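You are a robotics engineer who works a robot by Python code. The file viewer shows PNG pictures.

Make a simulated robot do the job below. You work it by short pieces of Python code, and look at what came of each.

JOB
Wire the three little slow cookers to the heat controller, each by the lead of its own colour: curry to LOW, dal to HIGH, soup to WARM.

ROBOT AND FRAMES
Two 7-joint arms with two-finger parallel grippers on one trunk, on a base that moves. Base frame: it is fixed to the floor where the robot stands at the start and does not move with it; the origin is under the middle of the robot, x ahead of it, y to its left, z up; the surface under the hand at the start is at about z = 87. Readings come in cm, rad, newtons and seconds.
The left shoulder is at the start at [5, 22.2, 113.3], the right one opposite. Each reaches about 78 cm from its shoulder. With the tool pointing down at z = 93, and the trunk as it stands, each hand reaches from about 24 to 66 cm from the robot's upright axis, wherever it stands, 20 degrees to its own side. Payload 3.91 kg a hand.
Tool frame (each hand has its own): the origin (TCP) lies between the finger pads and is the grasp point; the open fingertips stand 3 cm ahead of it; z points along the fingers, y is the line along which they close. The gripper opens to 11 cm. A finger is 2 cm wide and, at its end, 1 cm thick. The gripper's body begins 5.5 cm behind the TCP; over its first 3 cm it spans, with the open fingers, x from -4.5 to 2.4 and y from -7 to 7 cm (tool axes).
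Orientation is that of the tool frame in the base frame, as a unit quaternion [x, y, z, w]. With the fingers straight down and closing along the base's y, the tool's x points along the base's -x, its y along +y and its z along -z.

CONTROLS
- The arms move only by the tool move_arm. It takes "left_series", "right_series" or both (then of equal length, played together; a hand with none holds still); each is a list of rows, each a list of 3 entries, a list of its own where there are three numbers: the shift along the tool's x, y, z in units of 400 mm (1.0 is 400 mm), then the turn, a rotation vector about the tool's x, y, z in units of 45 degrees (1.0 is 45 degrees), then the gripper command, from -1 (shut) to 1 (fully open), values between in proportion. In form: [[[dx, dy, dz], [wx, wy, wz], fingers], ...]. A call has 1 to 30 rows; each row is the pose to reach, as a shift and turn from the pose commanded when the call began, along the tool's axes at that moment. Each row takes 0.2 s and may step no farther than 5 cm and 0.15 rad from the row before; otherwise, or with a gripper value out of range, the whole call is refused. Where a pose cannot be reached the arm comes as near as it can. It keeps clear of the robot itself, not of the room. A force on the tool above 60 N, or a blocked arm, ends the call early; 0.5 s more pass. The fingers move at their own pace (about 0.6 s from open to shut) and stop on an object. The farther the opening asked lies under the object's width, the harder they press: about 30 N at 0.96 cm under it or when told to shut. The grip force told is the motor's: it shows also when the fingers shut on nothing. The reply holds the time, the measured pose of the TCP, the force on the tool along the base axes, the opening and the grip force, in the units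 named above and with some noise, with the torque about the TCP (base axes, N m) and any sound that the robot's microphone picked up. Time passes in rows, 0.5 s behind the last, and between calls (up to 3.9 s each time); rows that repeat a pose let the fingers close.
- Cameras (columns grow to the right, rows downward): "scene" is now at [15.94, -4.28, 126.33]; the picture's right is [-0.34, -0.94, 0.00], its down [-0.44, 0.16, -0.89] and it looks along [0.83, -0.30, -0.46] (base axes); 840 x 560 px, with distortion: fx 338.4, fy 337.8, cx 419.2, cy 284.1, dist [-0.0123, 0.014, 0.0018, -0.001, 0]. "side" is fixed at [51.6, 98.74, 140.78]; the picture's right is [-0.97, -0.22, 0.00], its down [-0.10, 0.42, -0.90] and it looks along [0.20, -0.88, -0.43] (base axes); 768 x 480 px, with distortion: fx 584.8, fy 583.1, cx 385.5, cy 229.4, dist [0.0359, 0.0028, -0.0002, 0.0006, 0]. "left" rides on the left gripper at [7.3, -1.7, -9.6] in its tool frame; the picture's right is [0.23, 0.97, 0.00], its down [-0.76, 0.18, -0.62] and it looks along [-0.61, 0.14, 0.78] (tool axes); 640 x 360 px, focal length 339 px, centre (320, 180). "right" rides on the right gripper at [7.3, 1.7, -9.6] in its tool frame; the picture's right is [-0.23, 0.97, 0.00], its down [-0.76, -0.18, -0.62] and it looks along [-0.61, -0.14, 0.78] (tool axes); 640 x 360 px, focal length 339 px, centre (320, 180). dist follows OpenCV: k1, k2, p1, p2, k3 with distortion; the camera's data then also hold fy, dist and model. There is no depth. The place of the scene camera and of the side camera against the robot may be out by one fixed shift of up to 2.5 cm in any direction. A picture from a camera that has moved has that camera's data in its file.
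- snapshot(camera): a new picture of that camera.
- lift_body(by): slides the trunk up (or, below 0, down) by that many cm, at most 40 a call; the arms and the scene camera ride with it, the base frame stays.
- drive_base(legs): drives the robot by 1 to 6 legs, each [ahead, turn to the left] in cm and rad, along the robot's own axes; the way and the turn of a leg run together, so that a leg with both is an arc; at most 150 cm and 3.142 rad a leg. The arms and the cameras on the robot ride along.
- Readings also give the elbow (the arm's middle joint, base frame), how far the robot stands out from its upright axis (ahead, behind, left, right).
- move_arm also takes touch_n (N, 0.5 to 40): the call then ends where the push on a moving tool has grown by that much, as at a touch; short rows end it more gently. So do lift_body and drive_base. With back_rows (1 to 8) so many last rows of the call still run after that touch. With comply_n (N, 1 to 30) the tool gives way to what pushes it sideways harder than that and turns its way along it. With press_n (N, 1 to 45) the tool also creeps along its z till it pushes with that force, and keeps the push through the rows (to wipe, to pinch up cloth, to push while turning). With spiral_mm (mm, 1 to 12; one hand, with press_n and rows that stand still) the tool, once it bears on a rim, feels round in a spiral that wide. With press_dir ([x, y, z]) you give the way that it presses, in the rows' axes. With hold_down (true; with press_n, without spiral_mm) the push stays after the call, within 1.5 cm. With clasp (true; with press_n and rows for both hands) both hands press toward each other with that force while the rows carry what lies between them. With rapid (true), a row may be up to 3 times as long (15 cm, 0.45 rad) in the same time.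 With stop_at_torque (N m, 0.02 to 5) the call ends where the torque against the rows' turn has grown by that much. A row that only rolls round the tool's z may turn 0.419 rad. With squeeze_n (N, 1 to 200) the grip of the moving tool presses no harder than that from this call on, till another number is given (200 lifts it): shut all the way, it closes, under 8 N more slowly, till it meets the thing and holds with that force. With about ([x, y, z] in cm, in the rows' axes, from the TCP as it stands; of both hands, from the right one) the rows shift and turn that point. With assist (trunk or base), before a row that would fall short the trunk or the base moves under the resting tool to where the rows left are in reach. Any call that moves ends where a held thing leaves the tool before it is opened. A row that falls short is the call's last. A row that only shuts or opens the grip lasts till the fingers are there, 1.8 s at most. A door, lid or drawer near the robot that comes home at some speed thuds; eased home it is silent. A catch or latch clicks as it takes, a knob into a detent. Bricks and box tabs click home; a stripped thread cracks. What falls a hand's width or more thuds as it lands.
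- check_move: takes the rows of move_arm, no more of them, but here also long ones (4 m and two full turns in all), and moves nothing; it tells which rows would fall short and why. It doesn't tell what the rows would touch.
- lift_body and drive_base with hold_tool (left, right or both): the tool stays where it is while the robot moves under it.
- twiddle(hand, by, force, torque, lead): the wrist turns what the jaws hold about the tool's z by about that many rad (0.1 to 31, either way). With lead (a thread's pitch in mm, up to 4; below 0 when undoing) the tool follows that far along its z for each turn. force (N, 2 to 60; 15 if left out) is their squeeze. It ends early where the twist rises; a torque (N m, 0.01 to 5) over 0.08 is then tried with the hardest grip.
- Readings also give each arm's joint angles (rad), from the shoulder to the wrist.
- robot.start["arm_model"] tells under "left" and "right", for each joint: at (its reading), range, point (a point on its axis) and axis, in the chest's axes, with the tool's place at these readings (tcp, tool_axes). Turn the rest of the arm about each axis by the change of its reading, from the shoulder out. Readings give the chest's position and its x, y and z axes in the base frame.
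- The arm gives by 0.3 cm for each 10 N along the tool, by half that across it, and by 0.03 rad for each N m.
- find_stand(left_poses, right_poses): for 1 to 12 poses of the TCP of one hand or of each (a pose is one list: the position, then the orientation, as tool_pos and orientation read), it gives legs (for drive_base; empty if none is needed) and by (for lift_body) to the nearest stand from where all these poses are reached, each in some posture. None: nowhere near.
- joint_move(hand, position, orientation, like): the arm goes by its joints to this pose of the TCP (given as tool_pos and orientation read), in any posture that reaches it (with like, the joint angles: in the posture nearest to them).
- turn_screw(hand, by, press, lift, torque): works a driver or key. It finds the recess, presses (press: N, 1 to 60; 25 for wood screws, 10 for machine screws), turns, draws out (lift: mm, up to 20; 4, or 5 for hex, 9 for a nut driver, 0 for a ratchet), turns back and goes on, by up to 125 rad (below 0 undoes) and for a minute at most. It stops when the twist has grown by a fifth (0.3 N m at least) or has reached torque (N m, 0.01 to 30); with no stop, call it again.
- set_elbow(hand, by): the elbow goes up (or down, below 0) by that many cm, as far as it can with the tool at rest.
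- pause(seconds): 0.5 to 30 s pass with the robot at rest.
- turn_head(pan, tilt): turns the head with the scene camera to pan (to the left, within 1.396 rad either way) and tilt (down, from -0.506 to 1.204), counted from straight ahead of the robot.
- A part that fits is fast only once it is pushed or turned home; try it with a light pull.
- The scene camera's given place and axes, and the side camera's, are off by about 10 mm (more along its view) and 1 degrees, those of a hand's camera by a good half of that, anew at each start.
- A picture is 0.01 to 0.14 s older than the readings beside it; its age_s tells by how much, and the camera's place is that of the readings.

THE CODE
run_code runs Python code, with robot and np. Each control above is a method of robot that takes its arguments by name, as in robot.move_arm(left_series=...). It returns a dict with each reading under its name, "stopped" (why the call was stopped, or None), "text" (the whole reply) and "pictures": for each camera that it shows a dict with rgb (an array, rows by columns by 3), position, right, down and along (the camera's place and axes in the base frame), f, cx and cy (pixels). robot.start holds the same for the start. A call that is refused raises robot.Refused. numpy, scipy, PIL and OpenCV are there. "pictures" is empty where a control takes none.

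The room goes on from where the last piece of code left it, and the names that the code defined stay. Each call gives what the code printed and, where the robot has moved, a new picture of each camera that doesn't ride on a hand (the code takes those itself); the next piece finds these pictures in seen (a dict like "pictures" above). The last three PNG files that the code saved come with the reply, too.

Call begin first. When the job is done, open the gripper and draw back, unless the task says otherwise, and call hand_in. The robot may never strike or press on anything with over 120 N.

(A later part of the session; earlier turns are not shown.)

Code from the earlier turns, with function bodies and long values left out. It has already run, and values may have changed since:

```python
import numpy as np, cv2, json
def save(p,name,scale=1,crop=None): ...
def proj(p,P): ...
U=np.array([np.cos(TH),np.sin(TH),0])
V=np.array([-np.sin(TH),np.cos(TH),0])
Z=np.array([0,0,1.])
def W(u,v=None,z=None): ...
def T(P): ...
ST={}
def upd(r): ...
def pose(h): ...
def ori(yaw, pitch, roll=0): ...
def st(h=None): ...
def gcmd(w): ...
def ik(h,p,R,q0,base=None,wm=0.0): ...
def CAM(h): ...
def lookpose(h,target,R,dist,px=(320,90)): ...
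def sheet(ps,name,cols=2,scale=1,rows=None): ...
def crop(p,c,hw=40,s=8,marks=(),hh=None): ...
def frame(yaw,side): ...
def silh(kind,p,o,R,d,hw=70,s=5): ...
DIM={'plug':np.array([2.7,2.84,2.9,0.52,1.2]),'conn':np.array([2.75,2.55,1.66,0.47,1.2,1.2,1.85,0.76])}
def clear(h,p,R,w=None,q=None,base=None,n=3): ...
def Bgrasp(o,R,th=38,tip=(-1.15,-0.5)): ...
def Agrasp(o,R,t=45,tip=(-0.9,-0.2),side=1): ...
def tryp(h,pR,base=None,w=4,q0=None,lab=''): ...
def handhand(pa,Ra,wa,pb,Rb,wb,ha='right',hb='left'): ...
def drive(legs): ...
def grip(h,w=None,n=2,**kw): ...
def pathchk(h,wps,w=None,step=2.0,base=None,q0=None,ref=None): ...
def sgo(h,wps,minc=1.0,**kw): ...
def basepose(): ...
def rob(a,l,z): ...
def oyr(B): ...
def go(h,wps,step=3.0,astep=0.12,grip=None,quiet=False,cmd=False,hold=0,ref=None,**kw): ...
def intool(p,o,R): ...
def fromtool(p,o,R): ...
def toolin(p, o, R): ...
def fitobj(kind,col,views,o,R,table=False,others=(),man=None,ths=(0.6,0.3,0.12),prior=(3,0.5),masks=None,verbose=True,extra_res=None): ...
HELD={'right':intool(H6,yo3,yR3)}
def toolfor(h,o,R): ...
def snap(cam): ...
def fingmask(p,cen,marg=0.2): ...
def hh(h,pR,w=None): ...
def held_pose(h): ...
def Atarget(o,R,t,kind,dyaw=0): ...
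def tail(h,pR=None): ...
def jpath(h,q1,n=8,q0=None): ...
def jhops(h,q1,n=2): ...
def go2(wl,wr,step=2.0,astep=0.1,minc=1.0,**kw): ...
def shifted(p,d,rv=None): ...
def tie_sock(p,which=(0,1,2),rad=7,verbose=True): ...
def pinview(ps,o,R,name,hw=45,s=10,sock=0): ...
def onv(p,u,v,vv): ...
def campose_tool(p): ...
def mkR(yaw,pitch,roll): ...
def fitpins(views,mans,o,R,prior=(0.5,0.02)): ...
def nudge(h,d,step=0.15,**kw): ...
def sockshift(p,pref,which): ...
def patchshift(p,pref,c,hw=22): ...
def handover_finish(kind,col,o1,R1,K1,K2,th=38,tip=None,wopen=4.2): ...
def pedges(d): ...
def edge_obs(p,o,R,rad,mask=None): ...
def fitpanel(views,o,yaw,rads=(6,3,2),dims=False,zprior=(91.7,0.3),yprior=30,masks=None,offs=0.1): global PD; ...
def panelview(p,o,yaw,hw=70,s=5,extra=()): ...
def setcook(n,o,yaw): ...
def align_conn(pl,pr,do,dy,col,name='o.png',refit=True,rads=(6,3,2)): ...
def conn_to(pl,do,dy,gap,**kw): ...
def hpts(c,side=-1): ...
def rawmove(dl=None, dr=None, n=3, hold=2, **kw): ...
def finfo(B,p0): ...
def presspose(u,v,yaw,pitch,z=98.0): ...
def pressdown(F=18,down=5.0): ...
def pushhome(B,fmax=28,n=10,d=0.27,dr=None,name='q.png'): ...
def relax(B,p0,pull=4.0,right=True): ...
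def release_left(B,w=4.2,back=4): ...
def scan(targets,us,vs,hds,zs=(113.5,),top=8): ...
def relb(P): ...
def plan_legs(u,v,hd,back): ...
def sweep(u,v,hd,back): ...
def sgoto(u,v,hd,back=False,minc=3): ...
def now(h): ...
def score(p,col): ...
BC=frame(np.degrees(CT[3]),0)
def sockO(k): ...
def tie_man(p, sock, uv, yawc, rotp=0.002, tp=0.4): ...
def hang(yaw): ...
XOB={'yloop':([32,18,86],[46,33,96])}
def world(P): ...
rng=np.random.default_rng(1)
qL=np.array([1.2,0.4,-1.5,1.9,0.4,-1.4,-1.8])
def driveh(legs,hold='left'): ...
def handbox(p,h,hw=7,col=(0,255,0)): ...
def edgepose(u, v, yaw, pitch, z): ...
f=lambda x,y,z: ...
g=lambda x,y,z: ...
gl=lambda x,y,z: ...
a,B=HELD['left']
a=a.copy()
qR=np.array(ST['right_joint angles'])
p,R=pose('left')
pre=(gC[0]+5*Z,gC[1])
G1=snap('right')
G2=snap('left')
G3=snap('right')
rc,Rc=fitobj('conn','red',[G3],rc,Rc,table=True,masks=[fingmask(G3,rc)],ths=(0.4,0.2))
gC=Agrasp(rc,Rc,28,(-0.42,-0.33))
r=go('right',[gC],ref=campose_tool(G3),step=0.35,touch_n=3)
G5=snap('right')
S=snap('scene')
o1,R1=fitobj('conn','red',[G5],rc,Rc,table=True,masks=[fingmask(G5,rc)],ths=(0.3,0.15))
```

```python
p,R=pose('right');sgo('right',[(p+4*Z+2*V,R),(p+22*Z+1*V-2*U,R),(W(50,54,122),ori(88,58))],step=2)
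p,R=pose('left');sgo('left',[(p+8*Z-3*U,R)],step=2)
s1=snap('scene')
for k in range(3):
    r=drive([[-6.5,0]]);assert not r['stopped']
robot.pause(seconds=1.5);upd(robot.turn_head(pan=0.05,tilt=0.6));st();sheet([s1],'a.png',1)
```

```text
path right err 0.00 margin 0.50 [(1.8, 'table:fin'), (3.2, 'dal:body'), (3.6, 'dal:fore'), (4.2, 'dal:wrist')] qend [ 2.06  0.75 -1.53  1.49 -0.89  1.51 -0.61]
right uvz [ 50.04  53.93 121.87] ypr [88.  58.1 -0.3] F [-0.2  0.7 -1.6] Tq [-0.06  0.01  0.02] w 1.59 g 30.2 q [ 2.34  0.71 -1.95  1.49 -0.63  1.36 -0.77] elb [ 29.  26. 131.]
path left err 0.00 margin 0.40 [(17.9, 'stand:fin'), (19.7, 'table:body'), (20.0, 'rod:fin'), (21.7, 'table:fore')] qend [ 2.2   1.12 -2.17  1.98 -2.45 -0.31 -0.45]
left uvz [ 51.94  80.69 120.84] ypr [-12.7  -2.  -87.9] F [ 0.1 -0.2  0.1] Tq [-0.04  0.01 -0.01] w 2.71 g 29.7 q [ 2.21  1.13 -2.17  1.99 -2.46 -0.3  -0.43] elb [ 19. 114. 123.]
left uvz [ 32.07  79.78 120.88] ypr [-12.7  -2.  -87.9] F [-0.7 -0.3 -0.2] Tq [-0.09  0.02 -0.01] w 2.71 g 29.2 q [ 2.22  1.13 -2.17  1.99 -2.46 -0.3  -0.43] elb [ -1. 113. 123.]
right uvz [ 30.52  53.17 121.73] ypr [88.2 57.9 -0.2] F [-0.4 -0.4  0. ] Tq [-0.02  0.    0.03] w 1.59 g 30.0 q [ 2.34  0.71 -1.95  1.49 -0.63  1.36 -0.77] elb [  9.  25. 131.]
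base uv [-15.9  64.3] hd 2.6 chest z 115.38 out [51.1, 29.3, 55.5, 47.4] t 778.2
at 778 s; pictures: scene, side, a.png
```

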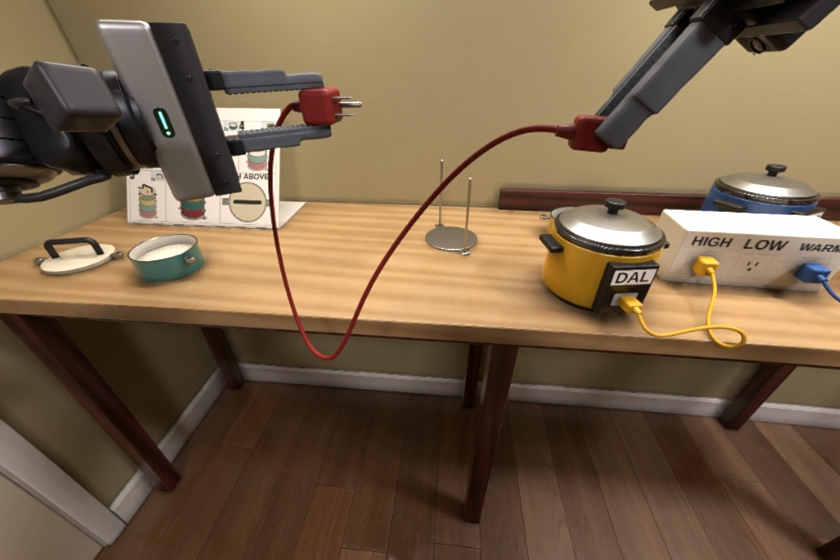

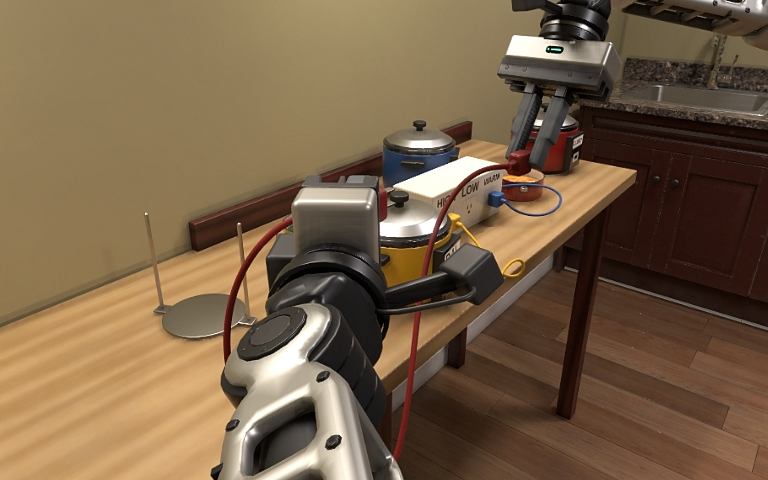

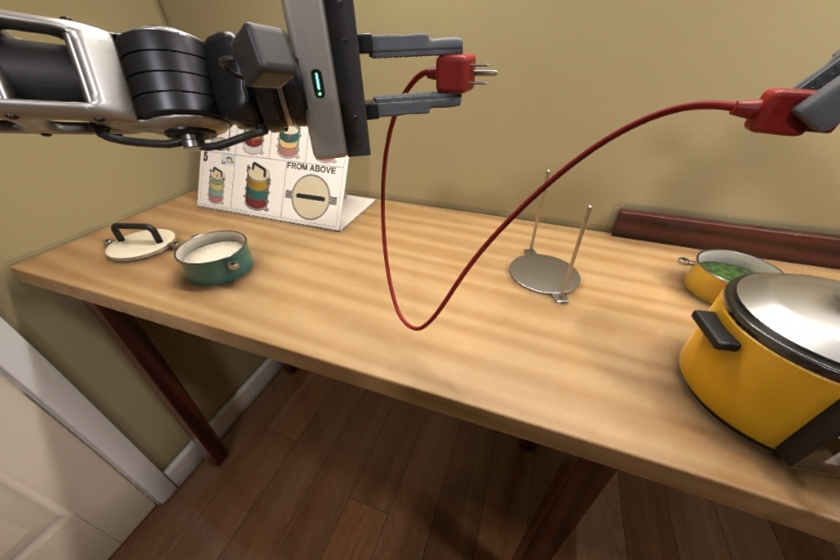

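```python
tp=(rob(44,10,116),ori(-10,50))
q1=tryp('left',tp,q0=np.array([1.9,0.9,-1.6,2.1,1.1,-1.4,-2.0]))
jpath('left',q1,9)
tryp('right',(rob(42,-16,117),ori(88,58)),q0=np.array(ST['right_joint angles']))
```

```text
left [ 27.6  76.3 116. ] [-10.  50.   0.] q [ 2.07  0.74 -1.55  2.11  1.42 -1.41 -1.94] err 0.00 m 0.40 elb [  8. 106. 127.] [(30.5, 'table:fin'), (37.2, 'dal:fin'), (38.2, 'table:body')]
[ 32.  80. 121.] [-10.4  -2.1 -88. ] [(29.3, 'table:body')] (np.float64(21.24), np.float64(22.66)) ends 22
[ 30.  77. 127.] [-15.5 -21.3 -69.4] [(33.8, 'table:body')] (np.float64(18.57), np.float64(18.57)) ends 21
[ 30.  77. 133.] [-16.  -37.2 -49.7] [(37.2, 'table:body')] (np.float64(16.51), np.float64(16.4)) ends 23
[ 32.  79. 137.] [-15.3 -42.3 -30.5] [(40.0, 'table:fore')] (np.float64(18.43), np.float64(18.22)) ends 26
[ 34.  81. 137.] [-12.6 -36.8 -13.5] [(41.5, 'table:fore')] (np.float64(21.1), np.float64(19.07)) ends 28
[ 37.  82. 135.] [ -8.  -22.1  -1.3] [(42.5, 'table:body')] (np.float64(21.35), np.float64(18.72)) ends 28
[ 37.  81. 129.] [-3.3 -0.7  3.9] [(38.9, 'stand:fin')] (np.float64(19.17), np.float64(17.93)) ends 25
[ 34.  79. 122.] [-2.8 23.9  2.8] [(33.6, 'table:fin')] (np.float64(16.66), np.float64(16.66)) ends 21
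[ 28.  76. 116.] [-10.  50.   0.] [(30.6, 'table:fin')] (np.float64(14.75), np.float64(14.75)) ends 20
 right [ 26.8  50.2 117. ] [88. 58.  0.] q [ 1.98  0.95 -1.51  1.76 -0.94  1.44 -0.58] err 0.00 m 0.56 elb [  9.  20. 123.] [(24.8, 'dal:body'), (25.4, 'yloop:body'), (25.4, 'yloop:fin')]
at 778 s; pictures: none, as the robot has not moved
```

```python
r=jhops('left',q1,4);assert not r['stopped']
sgo('right',[(rob(42,-16,117),ori(88,58))],step=2)
robot.pause(seconds=1.0);upd(robot.turn_head(pan=0.0,tilt=0.8));sheet([snap('left'),snap('right')],'c.png');st()
```

```text
>> None []
left uvz [ 30.23  76.92 132.8 ] ypr [-16.1 -37.2 -49.7] F [-1.1 -0.1 -0.9] Tq [-0.    0.03  0.  ] w 2.71 g 29.2 q [ 2.08  1.06 -1.89  2.03 -1.52 -0.52 -0.82] elb [  2. 112. 123.]
>> None []
left uvz [ 34.51  80.44 137.45] ypr [-12.4 -36.8 -13.6] F [-1.4 -0.2  0. ] Tq [-0.02  0.01 -0.02] w 2.71 g 29.6 q [ 2.12  0.94 -1.84  2.05 -0.52 -0.85 -1.2 ] elb [  4. 110. 125.]
>> None []
left uvz [ 37.23  81.23 128.84] ypr [-3.4 -0.8  4. ] F [-1.  -0.2 -0.8] Tq [ 0.06 -0.01 -0.02] w 2.71 g 30.0 q [ 2.35  0.79 -1.99  2.08  0.47 -1.05 -1.38] elb [  4. 107. 130.]
>> None []
left uvz [ 27.72  76.3  116.04] ypr [-9.9 50.   0.1] F [-0.1  0.4 -0.7] Tq [-0.01  0.02 -0.02] w 2.71 g 28.5 q [ 2.1   0.73 -1.59  2.11  1.44 -1.39 -1.94] elb [  8. 106. 127.]
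path right err 0.00 margin 0.52 [(24.8, 'dal:body'), (25.4, 'yloop:body'), (25.6, 'yloop:fin'), (26.8, 'dal:fin')] qend [ 1.96  0.95 -1.48  1.76 -0.94  1.46 -0.57]
right uvz [ 26.59  50.26 117.02] ypr [87.9 57.9  0. ] F [-0.4  0.4 -1.3] Tq [ 0.   -0.01  0.02] w 1.59 g 30.2 q [ 2.35  0.92 -1.99  1.77 -0.72  1.28 -0.73] elb [  6.  20. 128.]
left uvz [ 27.72  76.32 116.03] ypr [-9.8 50.1 -0. ] F [ 0.5  0.1 -0.7] Tq [-0.01 -0.04 -0.02] w 2.71 g 29.4 q [ 2.1   0.74 -1.59  2.11  1.44 -1.39 -1.93] elb [  8. 106. 127.]
right uvz [ 26.61  50.3  117.04] ypr [88.  58.  -0.1] F [-0.3  0.9 -0.1] Tq [-0.04  0.02  0.04] w 1.59 g 30.5 q [ 2.35  0.92 -1.99  1.77 -0.72  1.28 -0.74] elb [  6.  20. 128.]
base uv [-15.9  64.3] hd 2.6 chest z 115.19 out [47.2, 29.3, 46.5, 51.8] t 790.2
at 790 s; pictures: scene, side, c.png
```

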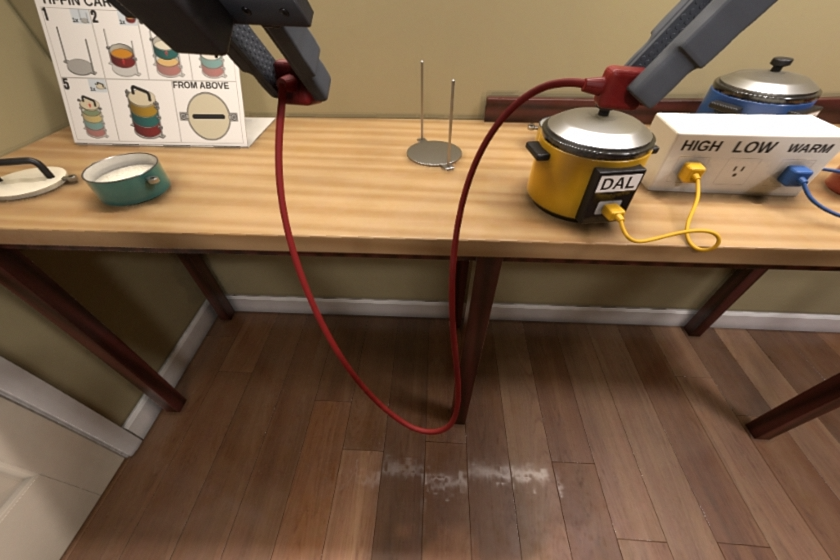

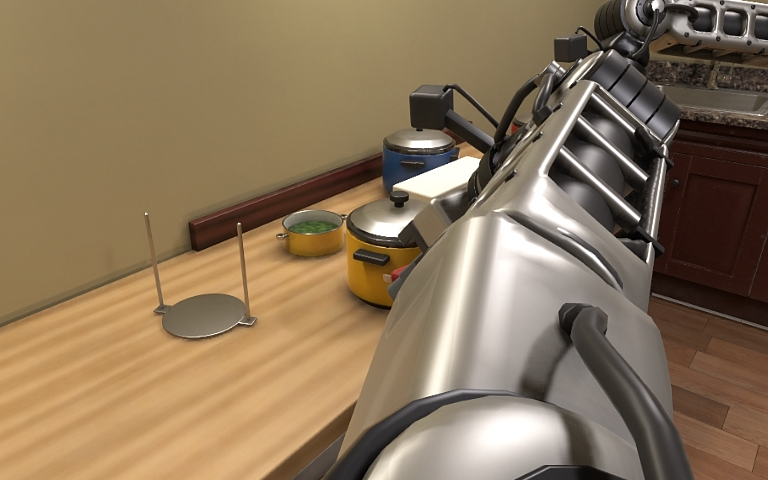

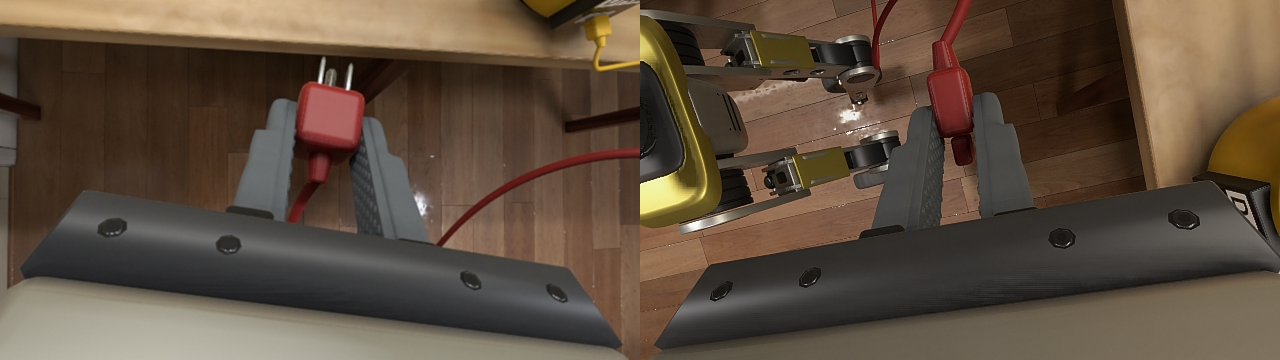

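```python
XOB['bloop']=([48,-12,87],[61,3,94])
r=drive([[9,0]]);assert not r['stopped']
r=sgoto(-7,-2.3,10,minc=3);robot.pause(seconds=1.0);st()
upd(robot.turn_head(pan=0.0,tilt=0.7));L=snap('left');save(L,'c.png',1.5)
```

```text
sweep [(17.1, 'left yloop:fin'), (18.5, 'right yloop:fin'), (18.7, 'left yloop:upper')] legs 30.8
base [-9.4 -2.1 10.6]
left uvz [ 32.12  15.97 116.14] ypr [-1.9 50.1  0.1] F [-0.6  0.1 -0.5] Tq [-0.   -0.04  0.03] w 2.71 g 29.1 q [ 2.1   0.74 -1.59  2.11  1.44 -1.39 -1.93] elb [  8.  43. 127.]
right uvz [ 34.57  -9.95 117.12] ypr [95.9 58.   0. ] F [-0.1 -0.2 -0.2] Tq [-0.03  0.03  0.02] w 1.59 g 29.8 q [ 2.35  0.92 -1.98  1.77 -0.72  1.28 -0.73] elb [ 18. -42. 128.]
base uv [-9.4 -2.1] hd 10.6 chest z 115.17 out [47.1, 29.3, 46.6, 51.7] t 803.9
at 806 s; pictures: scene, side, c.png
```

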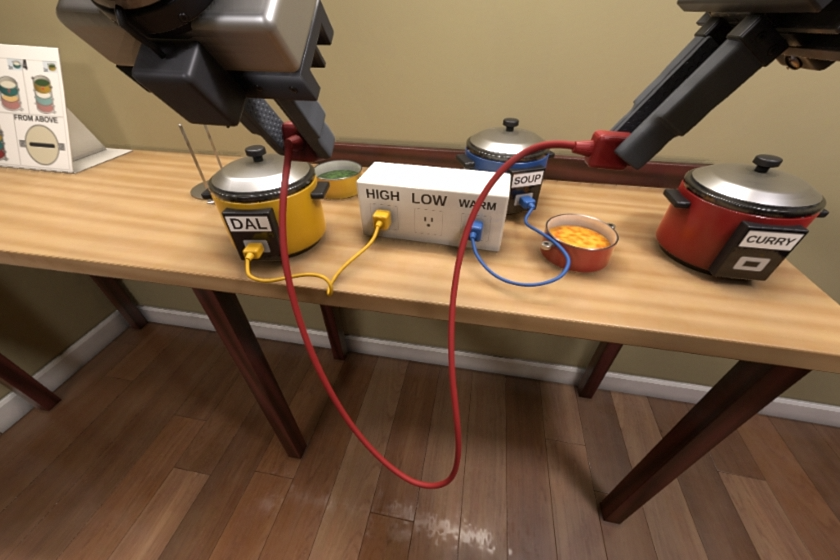

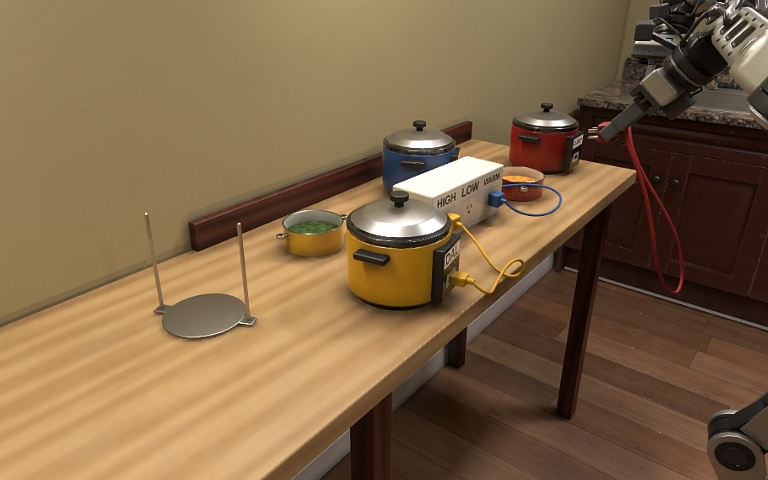

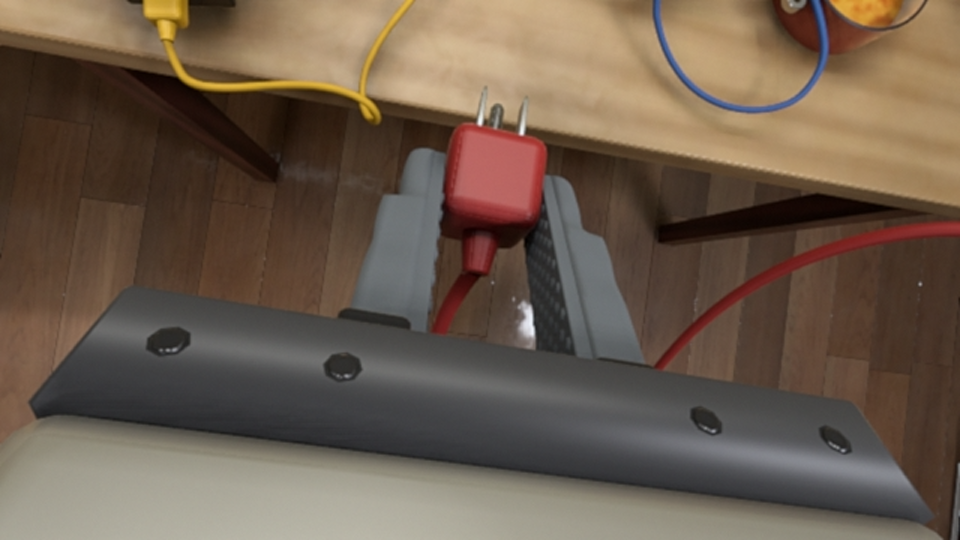

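```python
bL=(8,0.9,10.6,115)
oL=W(61.3,9.75,91.95);BL=frame(-2.1,0)
tP=toolfor('left',oL-3*BL[:,0],BL);tP2=toolfor('left',oL,BL)
res=[];qR=np.array([0.9,0.9,-1.1,1.8,-1.0,0.6,-1.0])
for i in range(5000):
    yaw,pit,roll,dist=rng.uniform(55,125),rng.uniform(5,50),rng.uniform(-80,80),rng.uniform(24,38);px=(rng.choice([rng.uniform(385,520),rng.uniform(120,240)]),rng.uniform(40,80))
    pR=lookpose('right',oL-1.0*BL[:,0],ori(yaw,pit,roll),dist,px);c=pR[0]+pR[1]@CAM('right')[0];d=BL.T@(oL-c);d/=np.linalg.norm(d)
    az=np.degrees(np.arctan2(d[0],d[1]));el=np.degrees(np.arcsin(-d[2]))
    td=T(-(pR[1]@HELD['right'][1])[:,0])
    if not 12<az<32 or el>45 or td[0]>-0.45: continue
    cl=clear('right',*pR,1.6,n=1)[0][0]
    if cl<2.0: continue
    g=min(min(handhand(*pR,1.6,*t,2.7,'right','left')) for t in(tP,tP2))
    if g<2.5: continue
    q,e,m=ik('right',*pR,qR,bL)
    if e>0.2 or m<0.25: continue
    c2=clear('right',*pR,1.6,q,bL,1)[0]
    if c2[0]<2: continue
    res.append((round(dist/np.cos(np.radians(el))**2),round(yaw),round(pit),round(roll),round(dist),np.round(px),round(az),round(el),c2,g,round(m,2),td.round(2),q.round(1),pR))
res.sort(key=lambda a:a[0])
for r_ in res[:8]: print(r_[:-1],T(r_[-1][0]).round(1))
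tryp('left',tP,bL,2.7,qL);tryp('left',tP2,bL,2.7,qL)
```

```text
(40, 79, 5, -73, 26, array([149.,  60.]), 14, 36, (2.1, 'ctrl:fin'), np.float64(8.45), np.float64(0.68), array([-0.74,  0.64,  0.21]), array([ 0.6,  0.6, -0.4,  1.6, -1.2,  1. , -2.3])) [ 63.4  -2.9 102.9]
(42, 69, 6, -73, 32, array([213.,  66.]), 30, 30, (3.2, 'bloop:body'), np.float64(8.03), np.float64(0.46), array([-0.61,  0.76,  0.2 ]), array([ 0.2,  1. , -0.2,  2. , -1.1,  0.6, -2.2])) [ 55.6  -8.  103.3]
(44, 68, 11, -79, 31, array([209.,  48.]), 31, 33, (4.2, 'bloop:body'), np.float64(7.26), np.float64(0.45), array([-0.62,  0.78,  0.07]), array([ 0.4,  1. , -0.4,  2.1, -1.3,  0.6, -2.1])) [ 56.5  -6.7 104.1]
(44, 79, 5, -67, 33, array([196.,  49.]), 13, 30, (3.3, 'rbowl:body'), np.float64(11.74), np.float64(0.77), array([-0.7 ,  0.65,  0.3 ]), array([ 0.4,  0.7, -0.1,  1.6, -1.1,  1.1, -2.2])) [ 61.5 -10.1 103.5]
(44, 60, 7, -67, 27, array([128.,  57.]), 27, 39, (2.0, 'bloop:body'), np.float64(7.67), np.float64(0.55), array([-0.45,  0.85,  0.28]), array([ 0.8,  1.1, -0.9,  2. , -1.4,  0.2, -1.6])) [ 61.   -3.8 103.5]
(45, 67, 7, -64, 34, array([224.,  60.]), 28, 31, (4.2, 'bloop:body'), np.float64(9.46), np.float64(0.44), array([-0.53,  0.79,  0.32]), array([ 0.2,  1.1, -0.2,  2.1, -1.1,  0.5, -2.1])) [ 55.4  -9.6 103.3]
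(45, 91, 24, -33, 32, array([452.,  80.]), 31, 33, (2.1, 'bloop:fin'), np.float64(6.6), np.float64(0.45), array([-0.5 ,  0.72,  0.48]), array([ 0.5,  1.2, -0.7,  2.1, -1. ,  0.8, -1.6])) [48.9 -7.  99. ]
(45, 88, 31, -52, 32, array([409.,  55.]), 29, 33, (2.3, 'bloop:fin'), np.float64(7.65), np.float64(0.53), array([-0.67,  0.71,  0.22]), array([ 0.7,  1.2, -0.8,  2. , -1.1,  0.9, -1.8])) [52.4 -8.3 99.6]
 left [54.9  9.9 93.4] [-2.1 39.5 -0.1] q [ 1.3   0.41 -1.63  1.98  0.4  -1.38 -1.66] err 0.00 m 0.53 elb [ 34.  38. 107.] [(0.5, 'bloop:body'), (0.7, 'yloop:body'), (3.2, 'ctrl:fin')]
 left [57.9  9.8 93.4] [-2.1 39.5 -0.1] q [ 1.3   0.38 -1.6   1.87  0.43 -1.32 -1.72] err 0.00 m 0.65 elb [ 34.  38. 107.] [(0.1, 'bloop:body'), (0.2, 'ctrl:fin'), (2.1, 'yloop:body')]
at 806 s; pictures: none, as the robot has not moved
```

```python
scR=lookpose('right',oL-1.0*BL[:,0],ori(88,29,-54),31.5,(410,55));print(T(scR[0]),clear('right',*scR,1.6))
u0,v0,h0=basepose();dv=17.5*(np.cos(np.radians(h0))*U+np.sin(np.radians(h0))*V)
tl=toolfor('left',W(53,9.75,105)-dv,BL)
pathchk('right',[(scR[0]-dv+9*Z,scR[1])]);print(handhand(scR[0]-dv+9*Z,scR[1],1.6,*tl,2.7,'right','left'))
sgo('right',[(scR[0]-dv+9*Z-3*V,scR[1])],step=2);sgo('left',[tl],step=2)
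s1=snap('scene')
r=drive([[17.5,0]]);assert not r['stopped'];st()
sgo('left',[toolfor('left',W(54.5,9.75,98),BL)],step=1.5,minc=0.5)
robot.pause(seconds=0.5);P1=snap('left');P2=snap('right');sheet([P1,P2],'c.png',1,1.5);save(s1,'a.png')
```

```text
[52.517 -8.671 98.425] [(1.2, 'bloop:fin'), (4.6, 'bloop:body'), (6.1, 'rbowl:body')]
path right err 0.00 margin 0.52 [(16.4, 'bloop:fin'), (17.6, 'bloop:body'), (19.1, 'table:body'), (19.9, 'table:fin')] qend [ 0.97  1.23 -0.81  1.98 -0.96  1.   -1.76]
(np.float64(10.93), np.float64(10.93))
path right err 0.00 margin 0.53 [(16.4, 'bloop:fin'), (18.9, 'bloop:body'), (19.1, 'table:body'), (19.9, 'table:fin')] qend [ 0.87  1.29 -0.71  1.96 -0.89  1.05 -1.85]
right uvz [ 35.37 -14.91 107.31] ypr [121.2  33.2  45.4] F [0.8 0.2 0. ] Tq [-0.04 -0.05 -0.03] w 1.59 g 29.7 q [ 1.86  1.37 -1.86  1.96 -0.6   0.87 -2.08] elb [ 12. -50. 117.]
path left err 0.00 margin 0.29 [(12.0, 'yloop:fin'), (13.0, 'yloop:body'), (17.1, 'bloop:fin'), (20.1, 'table:fin')] qend [ 1.92  0.41 -1.75  2.22  0.91 -1.41 -1.42]
left uvz [ 32.27   6.52 106.49] ypr [-1.8 39.5 -0. ] F [-0.4 -0.1 -0.7] Tq [ 0.02 -0.01  0.05] w 2.71 g 29.3 q [ 1.91  0.41 -1.75  2.23  0.9  -1.41 -1.42] elb [ 16.  35. 125.]
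left uvz [ 49.52   9.73 106.42] ypr [-2.1 39.5 -0. ] F [-0.6 -0.7 -0.6] Tq [-0.02 -0.02 -0.01] w 2.71 g 29.2 q [ 1.91  0.41 -1.75  2.23  0.9  -1.42 -1.41] elb [ 33.  38. 125.]
right uvz [ 52.59 -11.87 107.15] ypr [121.1  33.3  45.2] F [ 0.   0.4 -0.6] Tq [-0.01  0.    0.02] w 1.59 g 30.5 q [ 1.86  1.37 -1.86  1.96 -0.6   0.87 -2.08] elb [ 30. -47. 117.]
base uv [8.2 0.9] hd 10.3 chest z 115.18 out [45.9, 29.3, 38.3, 57.3] t 812.2
path left err 0.00 margin 0.29 [(3.6, 'yloop:body'), (5.2, 'bloop:fin'), (6.9, 'bloop:body'), (7.0, 'ctrl:fin')] qend [ 1.64  0.41 -1.77  2.17  0.63 -1.44 -1.45]
left uvz [51.01  9.79 99.4 ] ypr [-2.2 39.3  0.1] F [ 0.3 -0.2  0. ] Tq [ 0.01  0.   -0.02] w 2.71 g 29.3 q [ 1.76  0.38 -1.89  2.18  0.67 -1.37 -1.34] elb [ 35.  38. 120.]
at 814 s; pictures: scene, side, c.png, a.png
```

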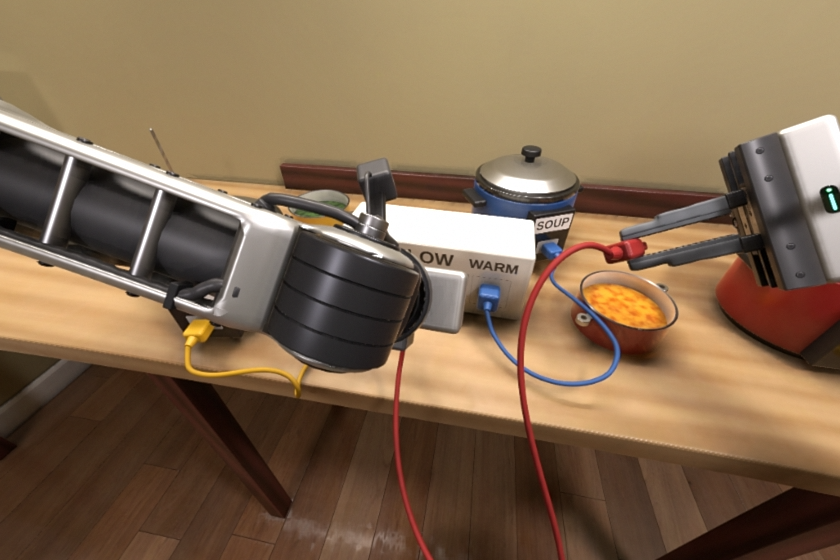

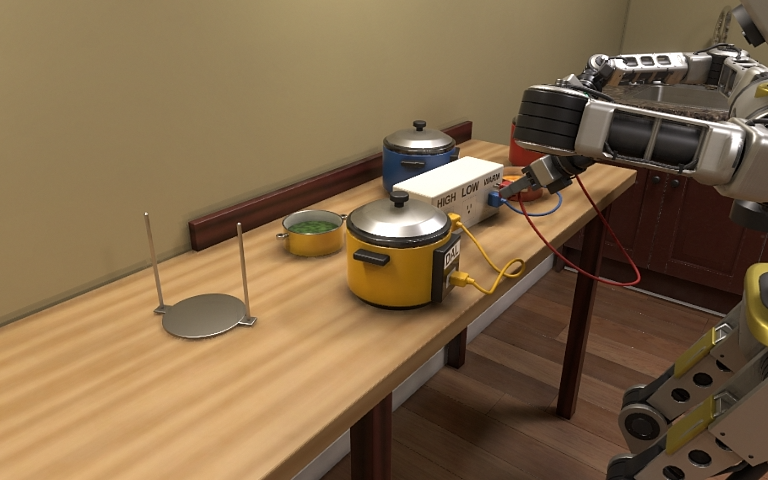

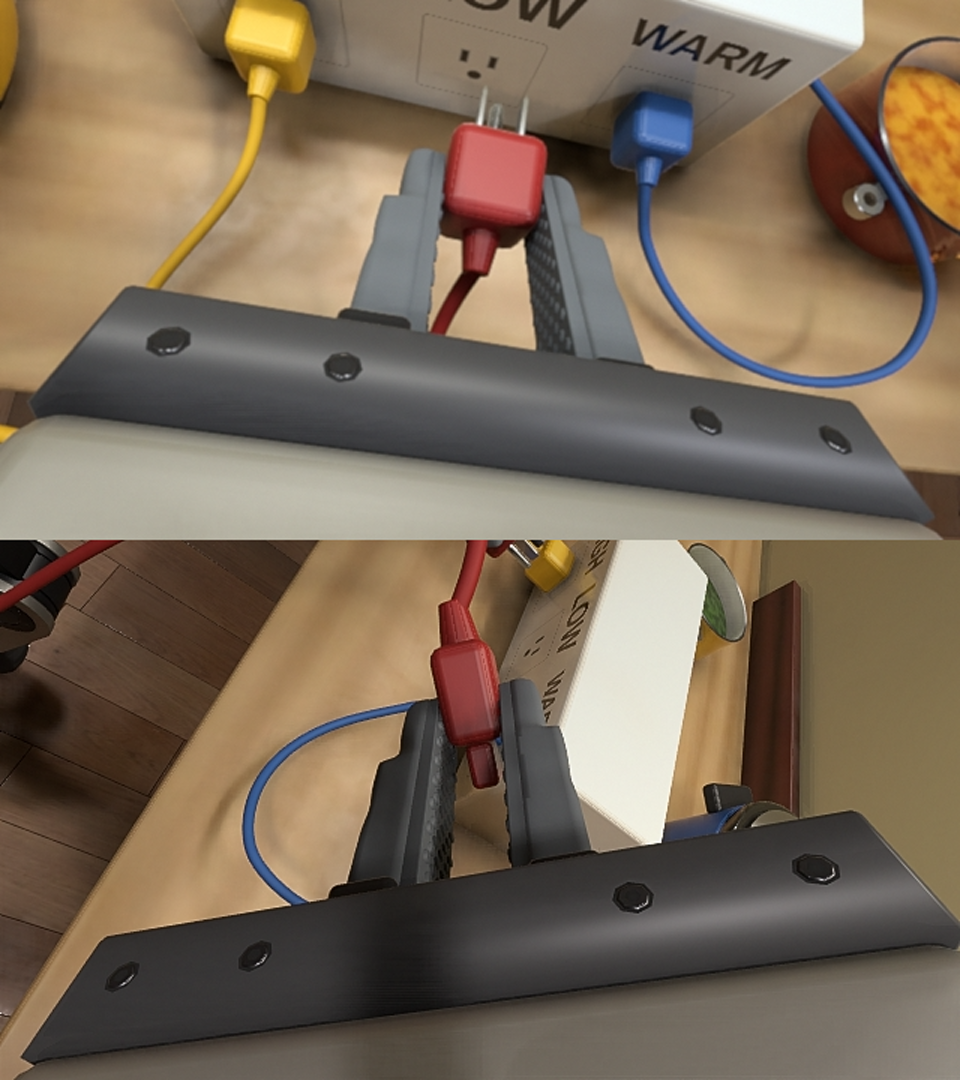

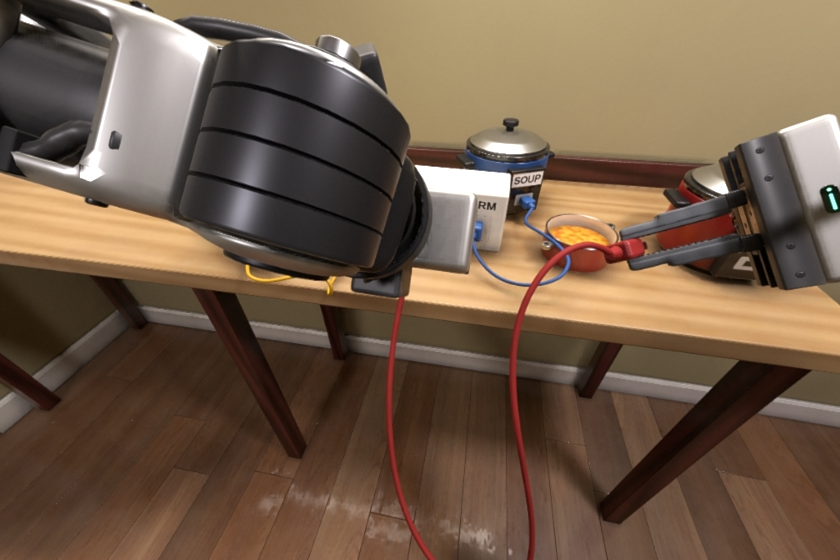

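```python
P1t=tie_man(P1,1,[(316,49.7),(308,37.7),(328.6,41.4)],2.1,tp=0.8)
XOB.pop('bloop');XOB['bloop']=([48,-14,87],[61,1.5,95.5])
r=go('left',[toolfor('left',sockO(1)-3.1*BC[:,0]+0.2*Z,BC)],ref=campose_tool(P1t),step=0.7,astep=0.02,touch_n=3)
scR=lookpose('right',oL-1.0*BL[:,0],ori(88,33,-54),33,(415,52));print(T(scR[0]),clear('right',*scR,1.6),hh('right',scR))
sgo('right',[scR],step=1.2,touch_n=3)
robot.pause(seconds=0.5);P2=snap('left');P3=snap('right');sheet([P2,P3],'c.png')
o,R=fromtool(P2,*HELD['left']);pinview([P2,P3],o,R,'k.png',sock=1)
```

```text
tie shift [ 0.44 -0.27 -0.72] px 0.52
left uvz [54.11 10.23 94.34] ypr [-2.2 39.4  0.1] F [-0.4 -0.4 -0.3] Tq [ 0.01 -0.   -0.02] w 2.71 g 29.4 q [ 1.65  0.35 -1.97  2.02  0.53 -1.25 -1.35] elb [ 36.  37. 117.]
[ 51.793  -9.484 100.162] [(1.3, 'bloop:fin'), (4.2, 'bloop:body'), (8.0, 'ctrl:fin')] (np.float64(9.28), np.float64(9.28))
path right err 0.00 margin 0.52 [(1.3, 'bloop:fin'), (4.2, 'bloop:body'), (8.0, 'ctrl:fin'), (8.0, 'rbowl:body')] qend [ 0.69  1.2  -0.69  2.   -1.11  0.99 -1.83]
right uvz [ 51.73  -9.47 100.2 ] ypr [124.8  39.1  42.9] F [-0.   0.1  0.5] Tq [-0.03 -0.03 -0.02] w 1.59 g 30.1 q [ 1.73  1.3  -1.92  2.   -0.72  0.71 -2.1 ] elb [ 32. -46. 116.]
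at 821 s; pictures: scene, side, c.png, k.png
```

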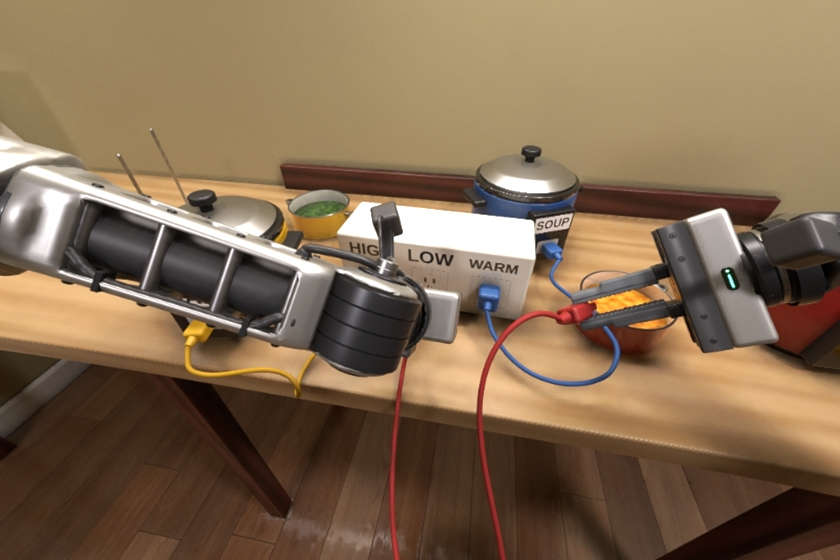

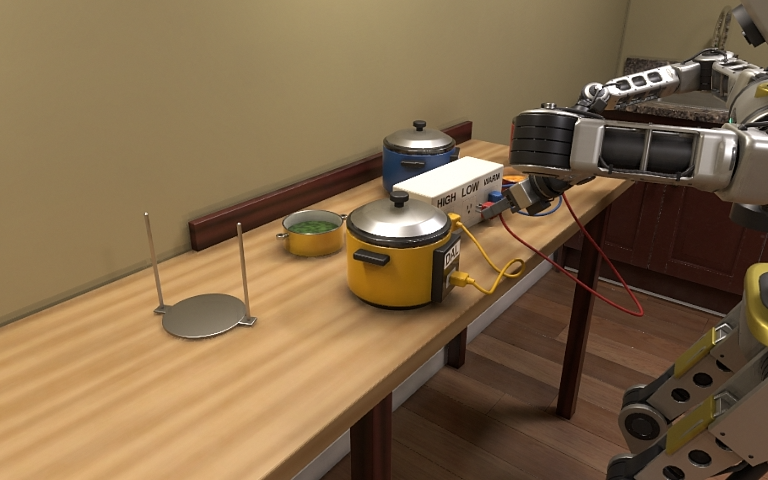

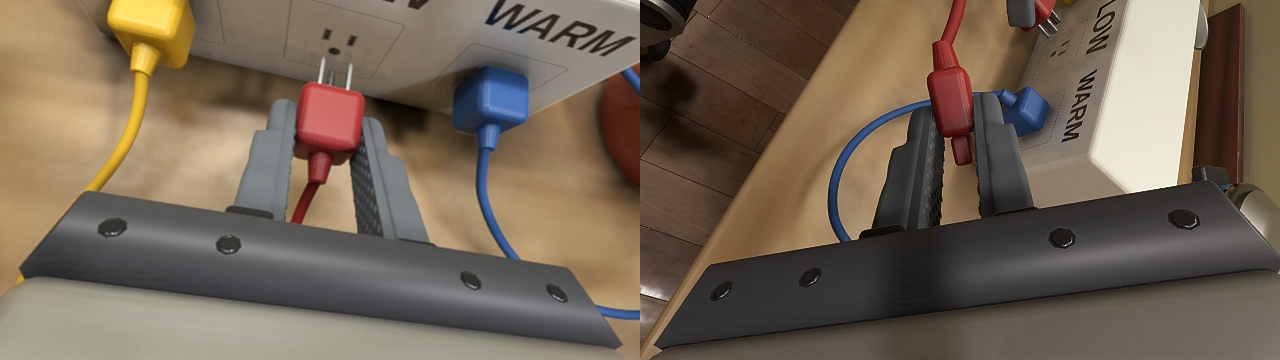

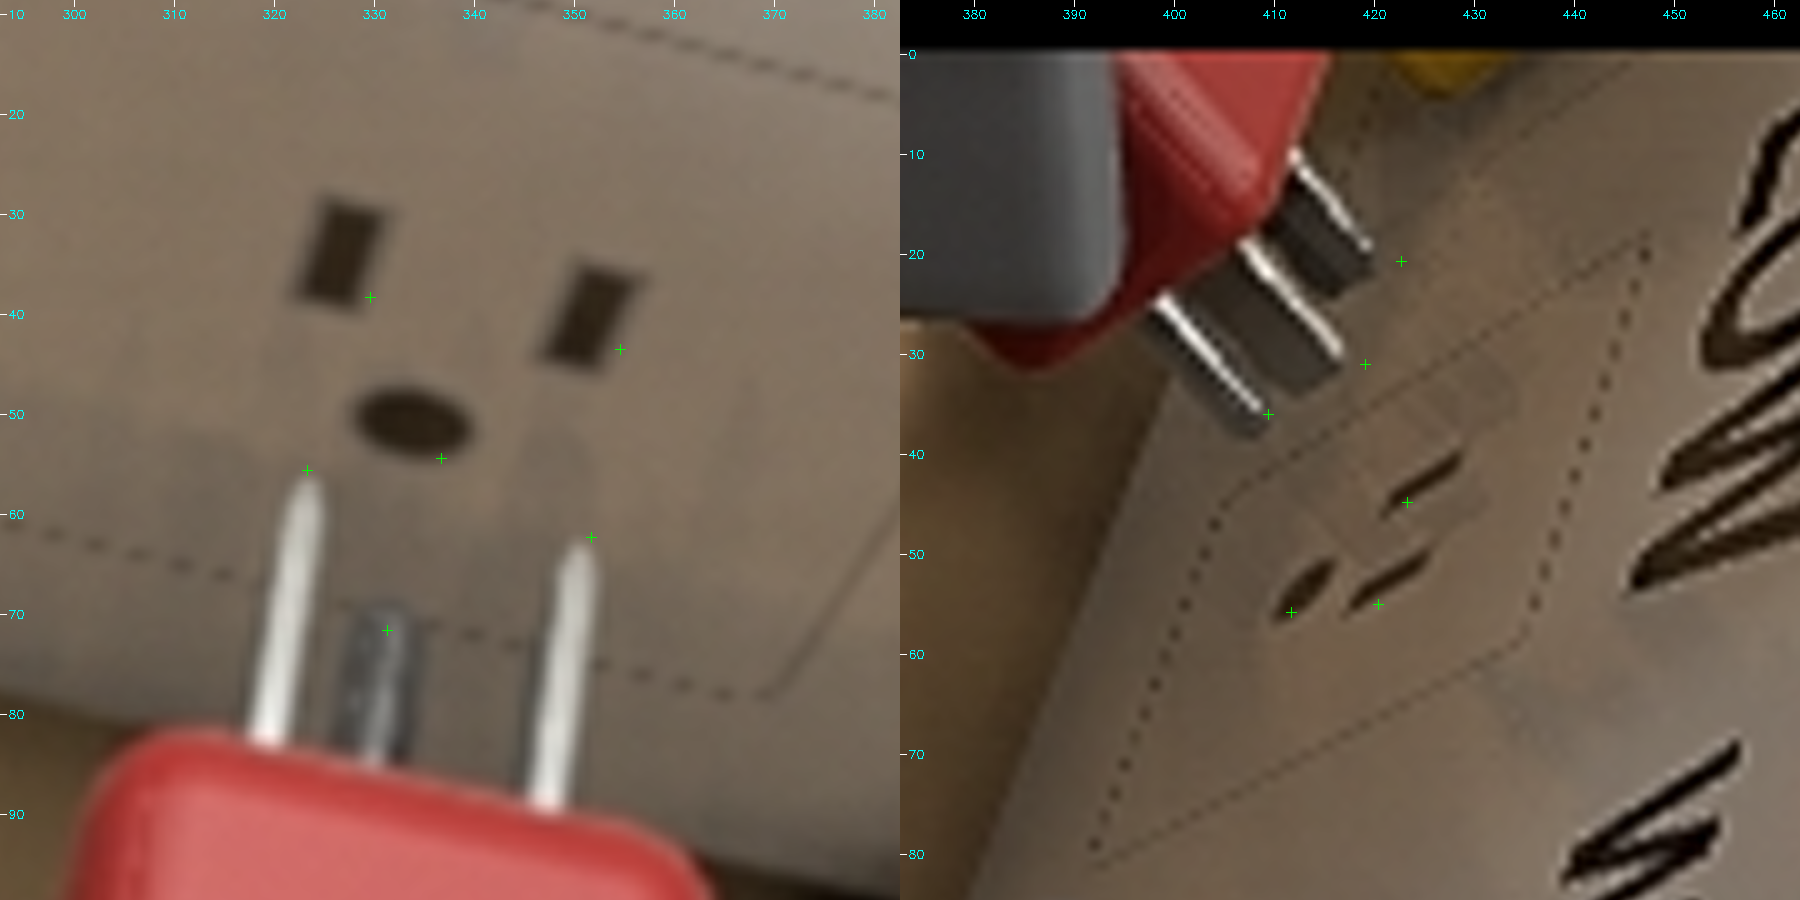

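```python
P2t=tie_man(P2,1,[(333.8,50.8),(326.7,34),(351.8,40.3)],2.1)
P3t=tie_man(P3,1,[(412.9,53.7),(425,42.7),(421.5,52.8)],2.1)
o,R=fromtool(P2t,*HELD['left'])
mans=[{'bl':np.array([323.6,56.]),'br':np.array([351,62.5]),'g':np.array([330.8,71.5])},{'bl':np.array([420.3,20.]),'br':np.array([417.2,30.7]),'g':np.array([407.7,36.5])}]
ob,Rb_=fitpins([P2t,P3t],mans,o,R,prior=(0.8,0.008));print((BC.T@(ob-sockO(1))).round(2),toolin(P2t,ob,Rb_)[0])
def pindir(p,o,R): 
    a,b=proj(p,np.array([o+R@[0.3,-0.64,0.7],o+R@[1.6,-0.64,0.7]]));return np.degrees(np.arctan2(*(b-a)[::-1])).round(1)
print('pin slope model',pindir(P3t,ob,Rb_),'seen',np.degrees(np.arctan2(30-19,416.6-406.8)).round(1))
HELD['left']=intool(P2t,ob,Rb_)
go('left',[toolfor('left',sockO(1)-2.25*BC[:,0]+0.05*Z,BC)],ref=campose_tool(P2t),step=0.3,astep=0.02,touch_n=3)
robot.pause(seconds=0.5);P4=snap('left');P5=snap('right')
sheet([crop(P4,(338,62),40,11),crop(P5,(412,40),30,15)[:880,:880]],'k.png')
```

```text
tie shift [-0.1  -0.18 -0.09] px 0.11
tie shift [ 0.07 -0.06 -0.19] px 0.10
pins fit [57.66  9.85 92.73] [-0.  -0.4 -0. ] px 0.40
[-3.5   0.1   0.79] [-1.162 -0.038 -0.316]
pin slope model 46.5 seen 48.3
left uvz [55.47 10.05 93.68] ypr [-2.1 40.   0.1] F [-0.3  0.1 -0.4] Tq [0.   0.04 0.  ] w 2.71 g 29.0 q [ 1.64  0.34 -1.97  1.96  0.55 -1.22 -1.37] elb [ 36.  37. 116.]
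at 823 s; pictures: scene, side, k.png
```

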